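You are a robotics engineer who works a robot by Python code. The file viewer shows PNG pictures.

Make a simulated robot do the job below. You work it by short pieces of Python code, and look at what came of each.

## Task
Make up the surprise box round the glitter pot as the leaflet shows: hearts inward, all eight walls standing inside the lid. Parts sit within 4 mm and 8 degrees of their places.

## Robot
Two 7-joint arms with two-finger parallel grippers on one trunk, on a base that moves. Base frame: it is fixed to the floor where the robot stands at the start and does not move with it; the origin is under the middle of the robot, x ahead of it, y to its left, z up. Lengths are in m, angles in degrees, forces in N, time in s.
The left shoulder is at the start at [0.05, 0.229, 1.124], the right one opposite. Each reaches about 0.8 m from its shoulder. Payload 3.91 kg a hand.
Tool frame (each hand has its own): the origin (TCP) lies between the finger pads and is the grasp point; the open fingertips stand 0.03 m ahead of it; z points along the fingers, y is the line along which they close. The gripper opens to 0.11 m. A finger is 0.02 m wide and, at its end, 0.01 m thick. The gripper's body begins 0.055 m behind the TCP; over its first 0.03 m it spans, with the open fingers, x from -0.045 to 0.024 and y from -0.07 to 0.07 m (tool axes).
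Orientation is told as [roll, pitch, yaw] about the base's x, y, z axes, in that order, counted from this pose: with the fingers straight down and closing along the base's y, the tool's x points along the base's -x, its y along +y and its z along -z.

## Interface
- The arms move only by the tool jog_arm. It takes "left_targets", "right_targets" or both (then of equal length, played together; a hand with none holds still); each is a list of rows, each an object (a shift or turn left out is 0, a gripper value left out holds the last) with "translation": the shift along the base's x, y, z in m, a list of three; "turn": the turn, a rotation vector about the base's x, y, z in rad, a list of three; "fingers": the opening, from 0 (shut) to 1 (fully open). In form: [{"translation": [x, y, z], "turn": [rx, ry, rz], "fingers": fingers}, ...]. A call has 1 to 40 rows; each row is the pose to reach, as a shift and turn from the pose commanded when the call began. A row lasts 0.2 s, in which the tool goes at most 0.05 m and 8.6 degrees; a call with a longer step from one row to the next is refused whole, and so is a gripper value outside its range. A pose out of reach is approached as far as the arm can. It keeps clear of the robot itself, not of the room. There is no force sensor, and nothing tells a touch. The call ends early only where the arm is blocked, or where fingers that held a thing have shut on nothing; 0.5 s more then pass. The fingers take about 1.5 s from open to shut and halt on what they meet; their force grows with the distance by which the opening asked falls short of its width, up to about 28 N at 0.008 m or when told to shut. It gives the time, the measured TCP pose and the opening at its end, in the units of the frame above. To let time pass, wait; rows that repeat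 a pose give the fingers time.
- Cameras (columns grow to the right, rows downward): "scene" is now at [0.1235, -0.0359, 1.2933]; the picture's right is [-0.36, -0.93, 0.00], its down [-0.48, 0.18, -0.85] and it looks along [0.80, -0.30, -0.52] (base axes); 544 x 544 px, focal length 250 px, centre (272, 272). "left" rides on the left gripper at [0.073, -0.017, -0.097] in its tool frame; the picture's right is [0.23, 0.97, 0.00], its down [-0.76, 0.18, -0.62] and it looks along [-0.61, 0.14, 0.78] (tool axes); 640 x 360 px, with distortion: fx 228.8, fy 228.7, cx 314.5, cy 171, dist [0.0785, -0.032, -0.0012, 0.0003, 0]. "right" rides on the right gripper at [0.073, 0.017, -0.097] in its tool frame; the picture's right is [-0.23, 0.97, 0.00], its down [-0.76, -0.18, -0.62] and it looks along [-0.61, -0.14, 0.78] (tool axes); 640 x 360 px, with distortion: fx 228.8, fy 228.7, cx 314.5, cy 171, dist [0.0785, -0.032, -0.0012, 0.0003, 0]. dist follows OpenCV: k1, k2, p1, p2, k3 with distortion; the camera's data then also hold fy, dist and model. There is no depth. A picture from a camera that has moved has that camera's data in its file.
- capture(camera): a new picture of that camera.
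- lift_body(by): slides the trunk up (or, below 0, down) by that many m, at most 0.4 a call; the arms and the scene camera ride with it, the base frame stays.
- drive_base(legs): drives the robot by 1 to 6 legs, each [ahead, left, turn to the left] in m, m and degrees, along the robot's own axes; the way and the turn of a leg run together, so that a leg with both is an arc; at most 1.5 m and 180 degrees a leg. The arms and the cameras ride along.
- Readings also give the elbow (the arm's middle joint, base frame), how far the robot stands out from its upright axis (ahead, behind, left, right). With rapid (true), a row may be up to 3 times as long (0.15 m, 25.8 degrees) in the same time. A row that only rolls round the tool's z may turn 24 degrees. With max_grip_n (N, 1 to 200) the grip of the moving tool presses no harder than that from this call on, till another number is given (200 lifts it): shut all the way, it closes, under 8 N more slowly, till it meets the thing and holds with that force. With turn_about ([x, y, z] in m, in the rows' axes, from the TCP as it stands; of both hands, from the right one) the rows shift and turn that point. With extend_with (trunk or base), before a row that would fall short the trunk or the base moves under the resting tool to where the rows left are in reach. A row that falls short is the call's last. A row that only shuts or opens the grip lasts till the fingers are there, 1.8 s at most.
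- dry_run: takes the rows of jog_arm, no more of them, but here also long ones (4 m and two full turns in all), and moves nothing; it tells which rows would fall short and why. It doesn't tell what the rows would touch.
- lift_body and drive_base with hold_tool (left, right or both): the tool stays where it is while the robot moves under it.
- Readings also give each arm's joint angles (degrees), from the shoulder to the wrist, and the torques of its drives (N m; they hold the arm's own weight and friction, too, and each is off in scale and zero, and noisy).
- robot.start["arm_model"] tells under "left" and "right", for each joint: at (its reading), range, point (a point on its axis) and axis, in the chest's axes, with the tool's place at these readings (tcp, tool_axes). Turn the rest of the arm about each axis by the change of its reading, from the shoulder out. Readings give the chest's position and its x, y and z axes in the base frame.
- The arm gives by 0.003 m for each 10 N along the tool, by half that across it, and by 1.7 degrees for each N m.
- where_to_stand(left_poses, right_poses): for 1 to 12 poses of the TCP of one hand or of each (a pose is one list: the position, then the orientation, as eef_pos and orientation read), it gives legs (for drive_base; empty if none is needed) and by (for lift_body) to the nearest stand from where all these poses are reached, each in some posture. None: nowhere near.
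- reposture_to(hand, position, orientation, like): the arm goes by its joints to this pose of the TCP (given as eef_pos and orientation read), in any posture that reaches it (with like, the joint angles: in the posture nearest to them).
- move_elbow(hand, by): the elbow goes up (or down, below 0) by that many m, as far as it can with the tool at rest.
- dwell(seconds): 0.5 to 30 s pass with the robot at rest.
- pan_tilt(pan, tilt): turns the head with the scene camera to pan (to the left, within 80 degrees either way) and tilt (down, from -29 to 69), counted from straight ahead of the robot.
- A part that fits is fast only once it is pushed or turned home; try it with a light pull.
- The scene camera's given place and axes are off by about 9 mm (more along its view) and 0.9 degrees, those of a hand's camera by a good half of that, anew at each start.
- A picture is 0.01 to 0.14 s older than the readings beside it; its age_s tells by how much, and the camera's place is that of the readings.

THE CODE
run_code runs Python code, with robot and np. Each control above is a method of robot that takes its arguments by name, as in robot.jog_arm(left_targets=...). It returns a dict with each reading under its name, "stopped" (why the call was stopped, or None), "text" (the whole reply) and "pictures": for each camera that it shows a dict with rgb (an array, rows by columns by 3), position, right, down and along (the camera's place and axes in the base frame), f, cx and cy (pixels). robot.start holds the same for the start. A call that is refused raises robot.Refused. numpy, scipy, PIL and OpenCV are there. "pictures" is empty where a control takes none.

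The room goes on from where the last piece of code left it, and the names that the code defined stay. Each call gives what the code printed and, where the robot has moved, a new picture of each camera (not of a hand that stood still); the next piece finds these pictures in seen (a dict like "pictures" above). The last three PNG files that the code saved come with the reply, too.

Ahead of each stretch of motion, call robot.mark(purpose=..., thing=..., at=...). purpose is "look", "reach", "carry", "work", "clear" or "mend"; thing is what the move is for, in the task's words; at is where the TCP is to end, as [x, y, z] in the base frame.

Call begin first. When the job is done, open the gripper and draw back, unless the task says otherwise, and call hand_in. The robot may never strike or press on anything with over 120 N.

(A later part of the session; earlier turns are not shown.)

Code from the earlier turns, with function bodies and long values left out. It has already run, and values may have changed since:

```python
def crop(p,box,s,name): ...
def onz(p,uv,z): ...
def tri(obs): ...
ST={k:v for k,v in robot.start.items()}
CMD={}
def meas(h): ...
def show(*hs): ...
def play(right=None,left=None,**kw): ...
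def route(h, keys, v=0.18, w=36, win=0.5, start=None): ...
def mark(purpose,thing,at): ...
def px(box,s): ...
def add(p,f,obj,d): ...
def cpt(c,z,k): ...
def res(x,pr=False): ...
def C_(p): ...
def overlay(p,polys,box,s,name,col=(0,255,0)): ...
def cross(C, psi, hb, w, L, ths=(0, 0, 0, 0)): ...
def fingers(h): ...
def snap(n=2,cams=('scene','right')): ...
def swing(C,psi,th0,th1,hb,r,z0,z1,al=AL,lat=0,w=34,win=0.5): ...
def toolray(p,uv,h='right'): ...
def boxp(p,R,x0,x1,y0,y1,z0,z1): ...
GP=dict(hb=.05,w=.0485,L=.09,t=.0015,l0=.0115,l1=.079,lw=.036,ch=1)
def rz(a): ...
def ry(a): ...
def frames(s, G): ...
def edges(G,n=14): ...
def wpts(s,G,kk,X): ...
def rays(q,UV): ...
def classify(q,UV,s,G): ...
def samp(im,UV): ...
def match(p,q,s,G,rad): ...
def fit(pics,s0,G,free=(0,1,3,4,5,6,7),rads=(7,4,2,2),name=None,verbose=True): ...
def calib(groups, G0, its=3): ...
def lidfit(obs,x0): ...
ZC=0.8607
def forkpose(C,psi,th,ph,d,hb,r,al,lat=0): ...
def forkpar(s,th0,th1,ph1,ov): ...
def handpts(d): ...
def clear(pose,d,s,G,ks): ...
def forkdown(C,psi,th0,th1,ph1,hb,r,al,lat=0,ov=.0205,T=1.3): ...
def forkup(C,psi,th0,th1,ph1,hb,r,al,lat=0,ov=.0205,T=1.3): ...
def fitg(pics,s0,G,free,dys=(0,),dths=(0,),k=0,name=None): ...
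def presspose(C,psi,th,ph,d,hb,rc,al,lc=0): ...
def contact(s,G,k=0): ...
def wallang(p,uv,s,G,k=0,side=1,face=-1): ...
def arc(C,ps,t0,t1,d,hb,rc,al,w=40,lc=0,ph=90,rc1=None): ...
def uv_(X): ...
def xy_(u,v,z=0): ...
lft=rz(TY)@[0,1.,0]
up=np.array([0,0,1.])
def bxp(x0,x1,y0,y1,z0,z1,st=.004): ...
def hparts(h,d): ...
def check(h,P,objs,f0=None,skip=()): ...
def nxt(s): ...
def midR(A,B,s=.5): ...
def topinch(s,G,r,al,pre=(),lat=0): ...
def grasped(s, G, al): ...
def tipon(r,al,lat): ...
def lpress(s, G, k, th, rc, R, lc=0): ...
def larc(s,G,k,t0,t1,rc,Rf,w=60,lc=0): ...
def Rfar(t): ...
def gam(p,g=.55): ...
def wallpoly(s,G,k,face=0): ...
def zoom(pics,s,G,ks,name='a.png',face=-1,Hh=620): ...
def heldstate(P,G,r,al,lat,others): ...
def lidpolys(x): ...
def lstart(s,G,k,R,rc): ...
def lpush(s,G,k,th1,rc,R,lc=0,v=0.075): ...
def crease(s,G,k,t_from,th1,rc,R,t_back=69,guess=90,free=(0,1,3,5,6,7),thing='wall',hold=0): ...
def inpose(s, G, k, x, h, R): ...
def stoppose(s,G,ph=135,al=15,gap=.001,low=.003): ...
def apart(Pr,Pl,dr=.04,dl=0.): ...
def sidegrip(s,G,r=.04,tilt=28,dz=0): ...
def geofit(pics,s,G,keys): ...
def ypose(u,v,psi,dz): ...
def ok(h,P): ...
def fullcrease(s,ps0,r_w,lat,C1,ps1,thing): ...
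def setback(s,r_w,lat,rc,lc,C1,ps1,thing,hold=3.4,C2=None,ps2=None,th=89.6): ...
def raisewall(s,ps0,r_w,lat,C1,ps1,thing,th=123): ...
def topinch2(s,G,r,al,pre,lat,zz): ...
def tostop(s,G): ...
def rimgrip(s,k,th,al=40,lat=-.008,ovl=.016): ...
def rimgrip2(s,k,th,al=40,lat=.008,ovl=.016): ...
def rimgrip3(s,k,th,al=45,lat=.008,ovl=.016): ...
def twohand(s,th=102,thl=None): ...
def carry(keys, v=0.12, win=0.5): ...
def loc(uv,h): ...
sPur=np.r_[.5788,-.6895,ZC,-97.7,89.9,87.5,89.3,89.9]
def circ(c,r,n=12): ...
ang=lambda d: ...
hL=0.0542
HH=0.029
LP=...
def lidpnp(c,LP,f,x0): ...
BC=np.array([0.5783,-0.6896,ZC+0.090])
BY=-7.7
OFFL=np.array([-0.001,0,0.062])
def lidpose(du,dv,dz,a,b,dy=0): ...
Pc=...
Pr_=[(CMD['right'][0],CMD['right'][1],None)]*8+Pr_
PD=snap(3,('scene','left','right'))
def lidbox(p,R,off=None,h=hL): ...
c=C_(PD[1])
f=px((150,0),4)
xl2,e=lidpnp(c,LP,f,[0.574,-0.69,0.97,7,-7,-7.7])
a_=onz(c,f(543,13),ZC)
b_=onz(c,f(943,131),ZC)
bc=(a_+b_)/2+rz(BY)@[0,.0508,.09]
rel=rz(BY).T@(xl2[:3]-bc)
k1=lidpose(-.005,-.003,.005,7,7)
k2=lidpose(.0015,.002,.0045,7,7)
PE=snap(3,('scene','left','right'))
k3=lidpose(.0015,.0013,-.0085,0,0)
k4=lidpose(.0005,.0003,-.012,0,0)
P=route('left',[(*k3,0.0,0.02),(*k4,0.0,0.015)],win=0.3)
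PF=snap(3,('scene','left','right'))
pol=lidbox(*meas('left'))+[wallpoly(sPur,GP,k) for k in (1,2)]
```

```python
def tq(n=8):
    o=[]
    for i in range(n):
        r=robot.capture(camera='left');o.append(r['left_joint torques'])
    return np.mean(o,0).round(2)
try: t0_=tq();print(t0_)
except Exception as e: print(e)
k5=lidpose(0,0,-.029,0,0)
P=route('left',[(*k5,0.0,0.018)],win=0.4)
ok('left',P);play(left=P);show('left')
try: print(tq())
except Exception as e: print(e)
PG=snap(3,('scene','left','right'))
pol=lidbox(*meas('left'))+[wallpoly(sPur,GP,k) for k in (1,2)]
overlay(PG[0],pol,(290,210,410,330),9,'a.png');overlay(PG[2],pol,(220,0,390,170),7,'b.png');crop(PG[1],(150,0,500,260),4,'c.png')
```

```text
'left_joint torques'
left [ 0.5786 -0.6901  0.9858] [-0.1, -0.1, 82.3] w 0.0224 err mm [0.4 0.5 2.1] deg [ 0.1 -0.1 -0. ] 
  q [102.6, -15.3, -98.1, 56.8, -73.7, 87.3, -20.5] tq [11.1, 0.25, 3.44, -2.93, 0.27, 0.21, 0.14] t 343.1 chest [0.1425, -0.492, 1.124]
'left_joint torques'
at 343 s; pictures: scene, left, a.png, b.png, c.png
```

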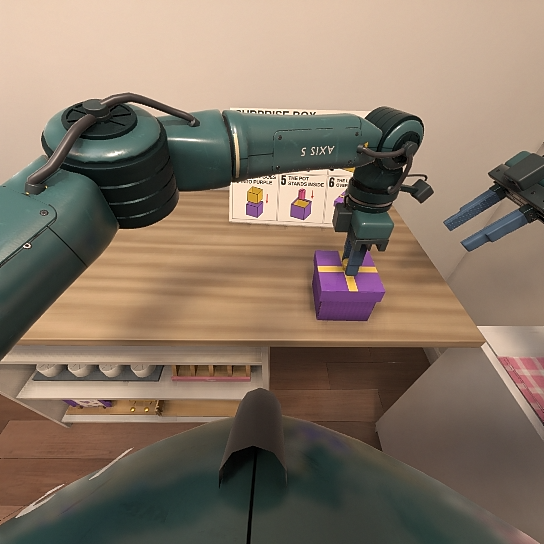

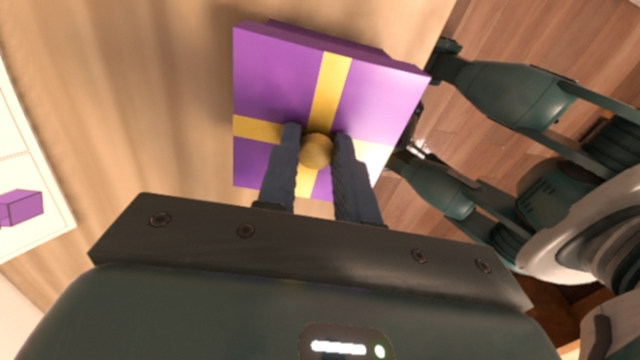

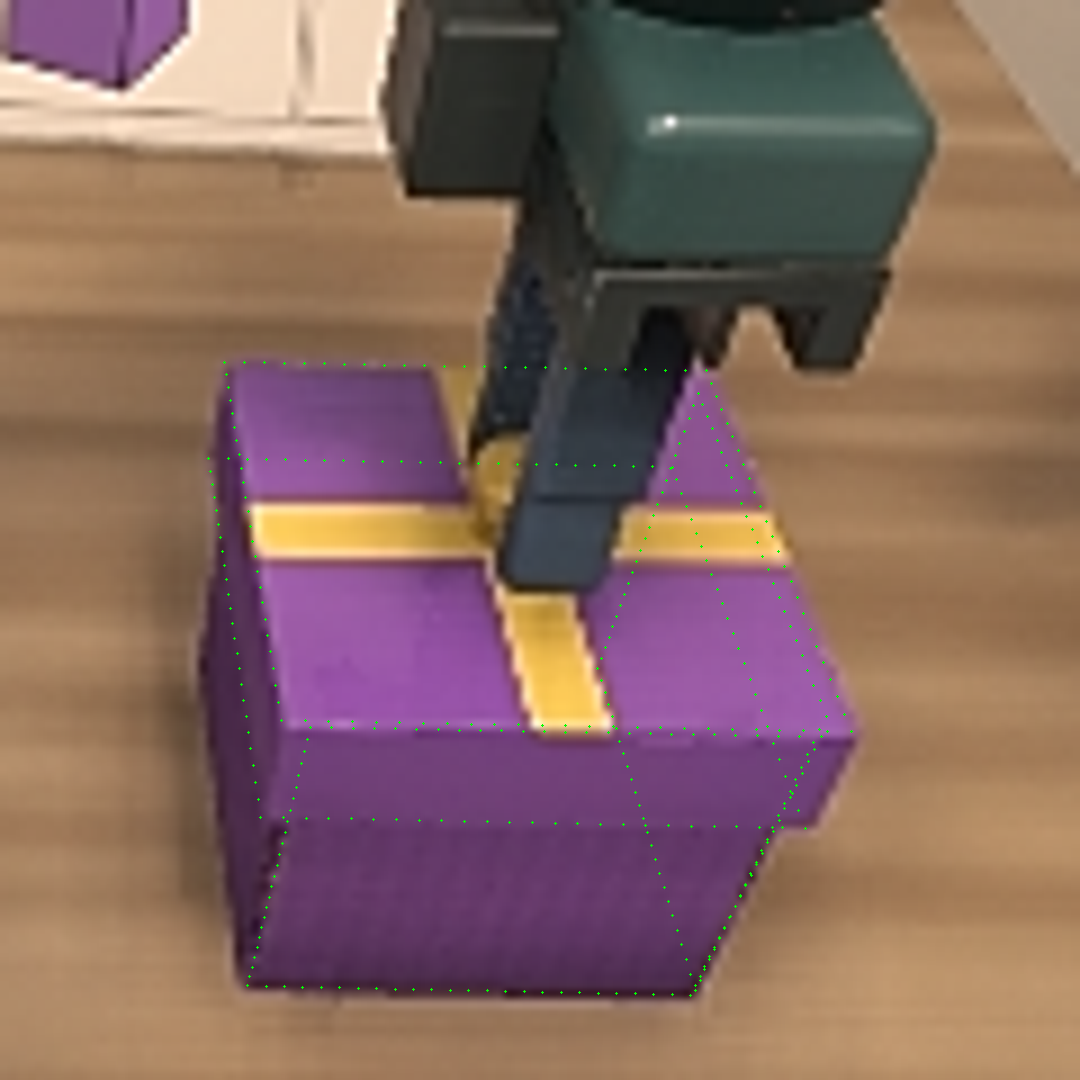

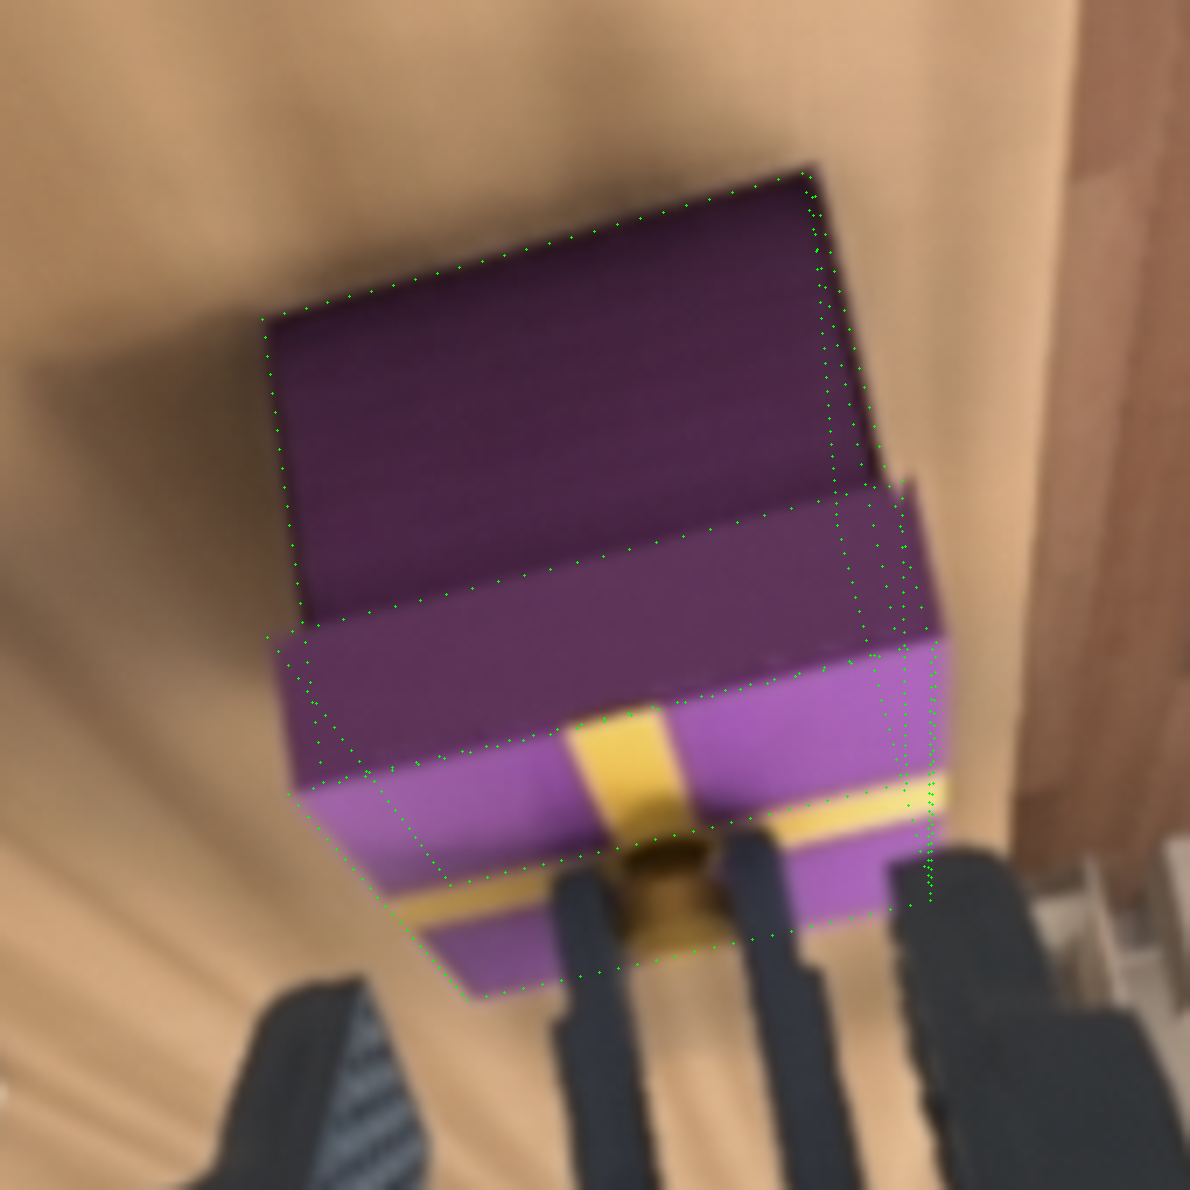

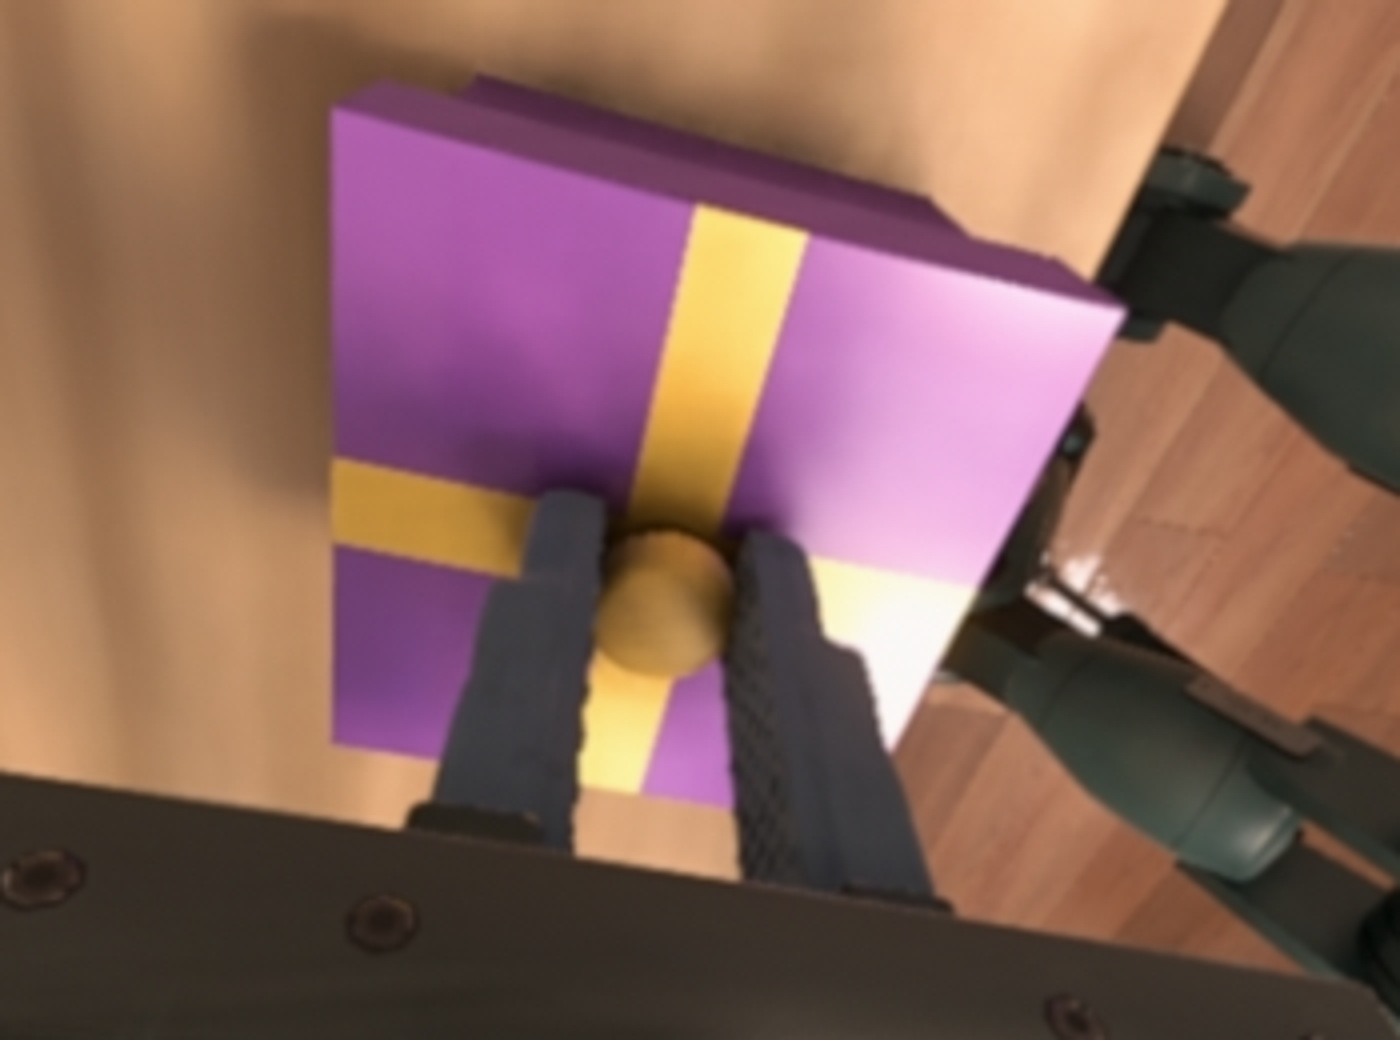

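```python
p_,R_=CMD['left']
mark('clear','lid',p_+up*0.11)
P=[(p_,R_,0.45)]+route('left',[(p_+up*0.11,R_,0.7,0.12)],start=(p_,R_,0.45))
ok('left',P);play(left=P);show('left','right')
PH=snap(4,('scene','left','right'))
def gcrop(p,box,s,name,g=0.6):
    a=(255*(p['rgb']/255.)**g).astype(np.uint8);crop(a,box,s,name)
gcrop(PH[0],(295,225,400,330),10,'a.png');gcrop(PH[2],(220,0,390,170),7,'b.png');gcrop(PH[1],(200,0,440,180),5,'c.png',0.8)
```

```text
left [ 0.5769 -0.6921  1.0959] [-0.1, 0.0, 82.3] w 0.0757 err mm [-1.3 -1.5  2.2] deg [-0.  -0.1 -0. ] 
  q [112.4, -18.1, -91.2, 46.7, -68.9, 98.4, -25.1] tq [12.6, 1.51, 3.38, -3.33, 0.23, 0.18, 0.15] t 345.7 chest [0.1425, -0.492, 1.124]
right [ 0.5472 -0.8584  1.0614] [0.3, -39.9, 82.5] w 0.0449 err mm [-0.4 -1.2  1.4] deg [-0.1  0.2  0.3] 
  q [55.1, 60.4, -24.7, 92.2, 111.2, -105.1, -55.4] tq [11.1, 5.02, 5.03, 2.06, 0.58, 0.29, 0.04] t 345.7 chest [0.1425, -0.492, 1.124]
at 346 s; pictures: scene, left, a.png, b.png, c.png
```

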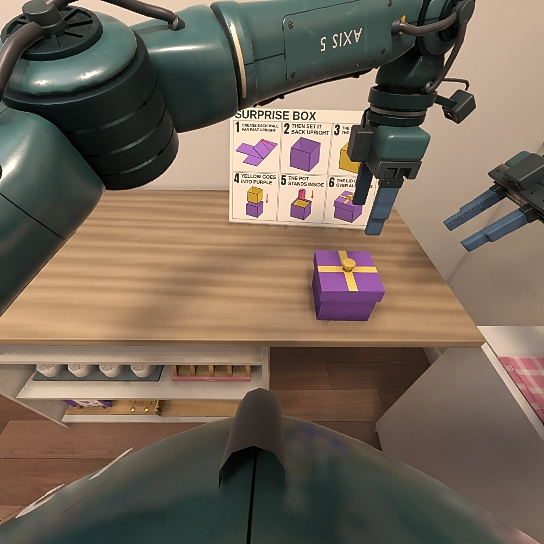

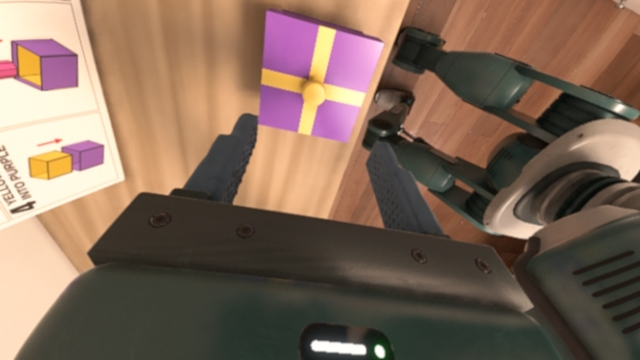

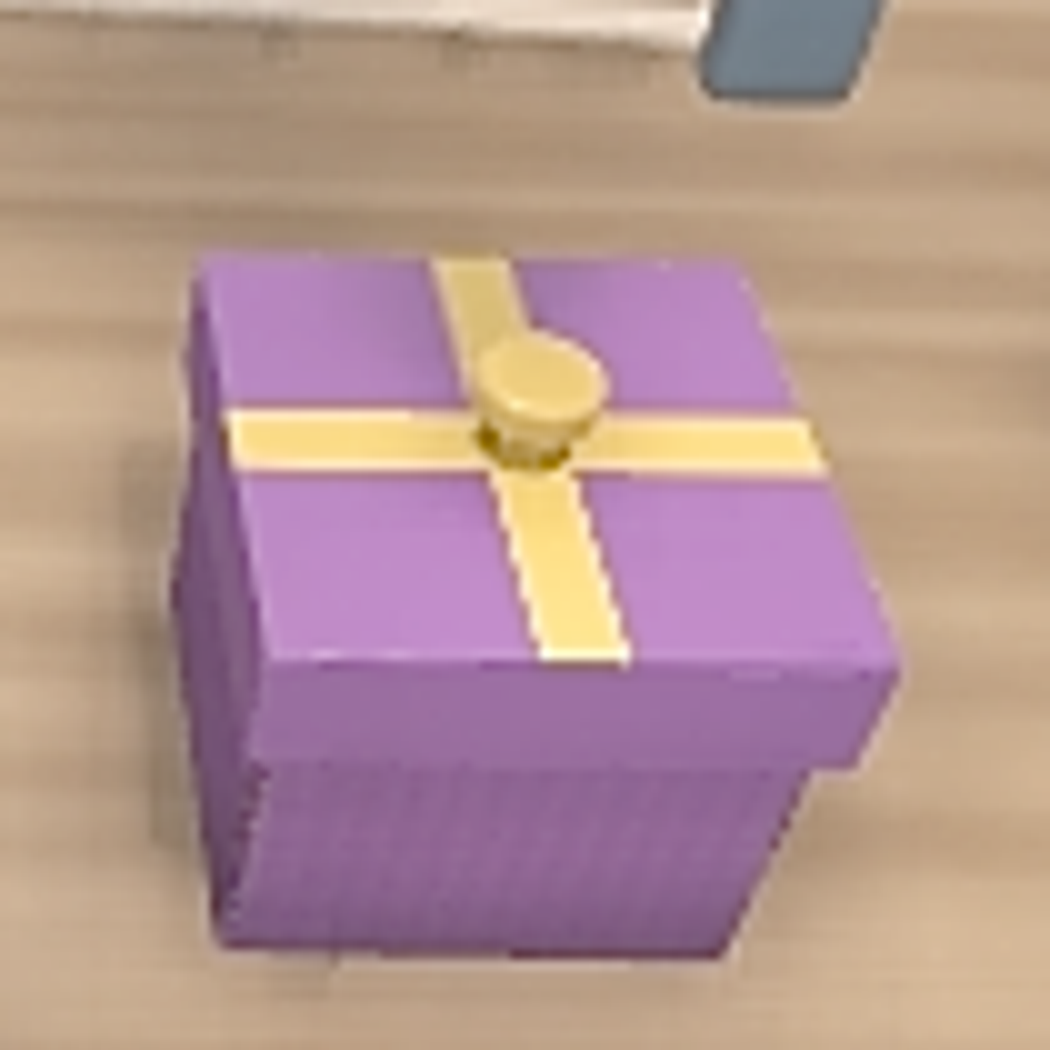

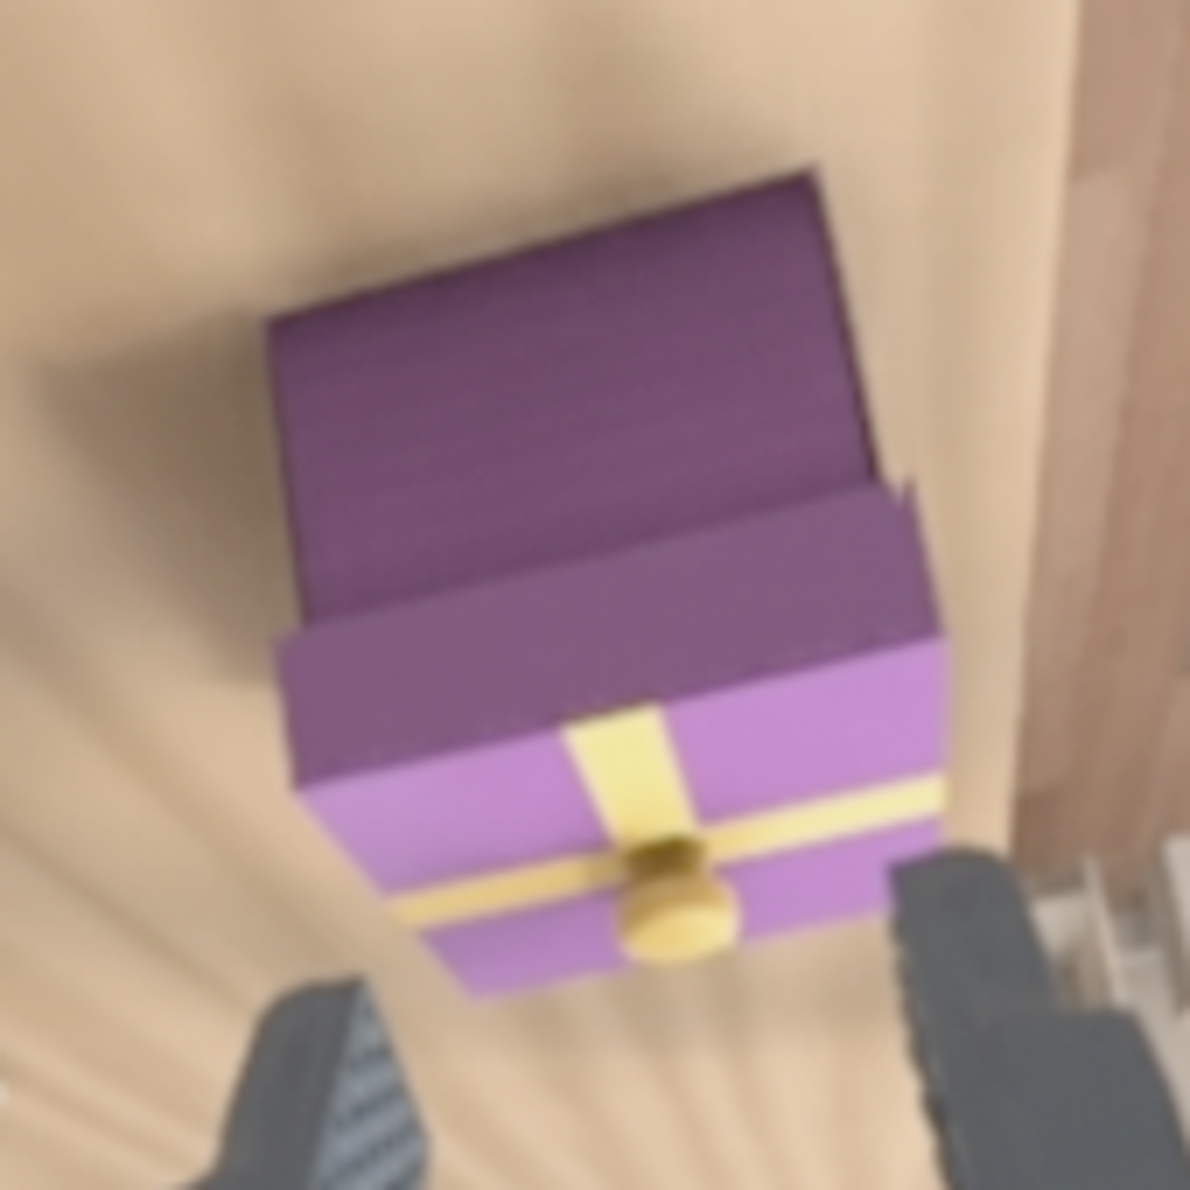

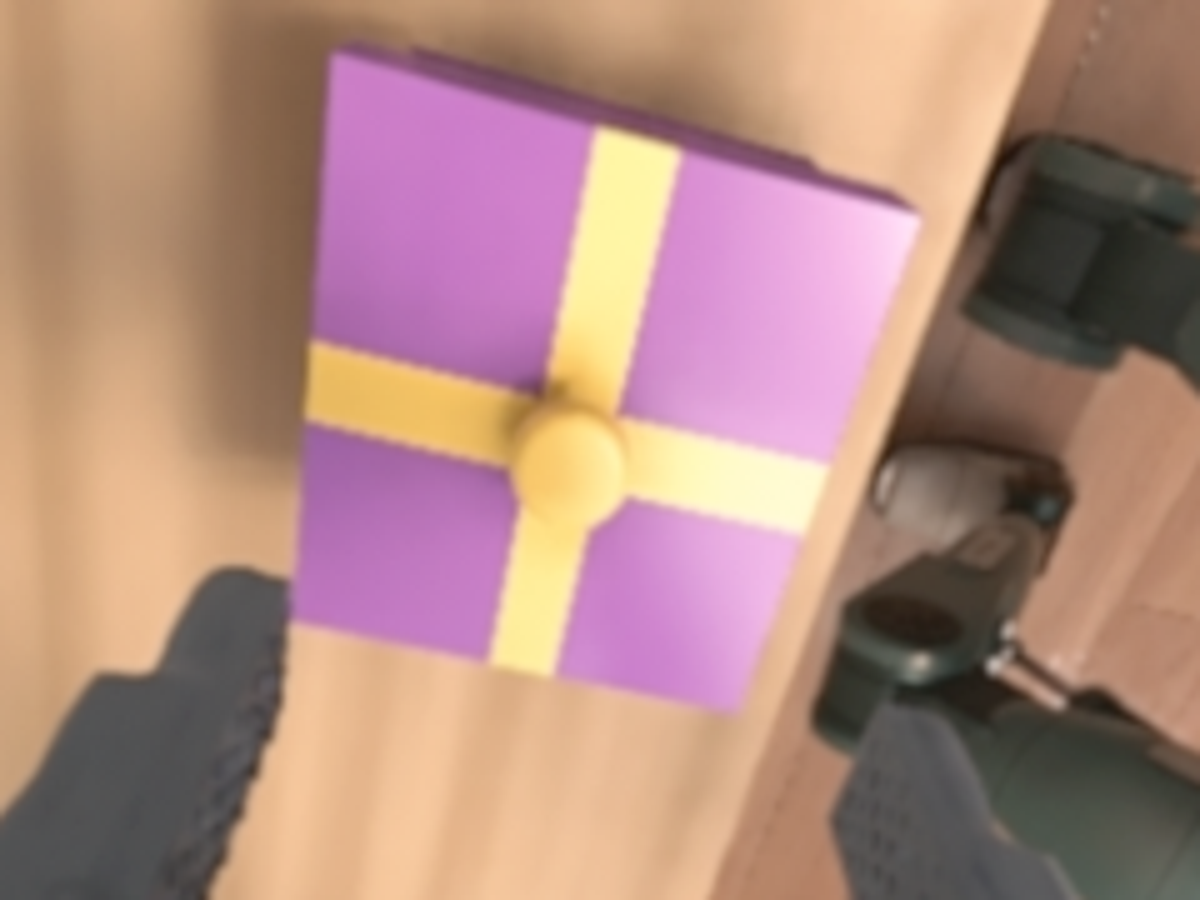

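```python
fs_,fl_,fr_=px((295,225),10),px((200,0),5),px((220,0),7)
cs_,cl_,cr_=C_(PH[0]),C_(PH[1]),C_(PH[2])
cor=dict(fr=[(cs_,fs_(740,262)),(cl_,fl_(332,52)),(cr_,fr_(296,790))],nr=[(cs_,fs_(903,668)),(cl_,fl_(920,214)),(cr_,fr_(945,636))],
 fl=[(cs_,fs_(200,254)),(cl_,fl_(293,621)),(cr_,fr_(472,999))],nl=[(cs_,fs_(268,655)),(cl_,fl_(738,712))])
Z={k:tri(v)[0] for k,v in cor.items()}
for k,v in Z.items():print(k,v)
cen=np.mean(list(Z.values()),0);nrm=np.cross(Z['fr']-Z['nl'],Z['fl']-Z['nr']);nrm/=np.linalg.norm(nrm)
print('offset from box rim centre mm',(rz(BY).T@(cen-np.r_[sPur[:2],BC[2]])*1000).round(1),'tilt',np.degrees(np.arccos(abs(nrm[2]))).round(1),'yaw',round(ang(Z['fr']-Z['nr']+Z['fl']-Z['nl'])-BY,1))
```

```text
fr [ 0.6251 -0.7507  0.9529]
nr [ 0.5176 -0.7366  0.9518]
fl [ 0.6396 -0.643   0.9528]
nl [ 0.5327 -0.6291  0.9513]
offset from box rim centre mm [ 0.  -0.3  1.5] tilt 0.7 yaw 0.3
at 346 s; pictures: none, as the robot has not moved
```

Request:
hand_in()

```text
Handed in.
```

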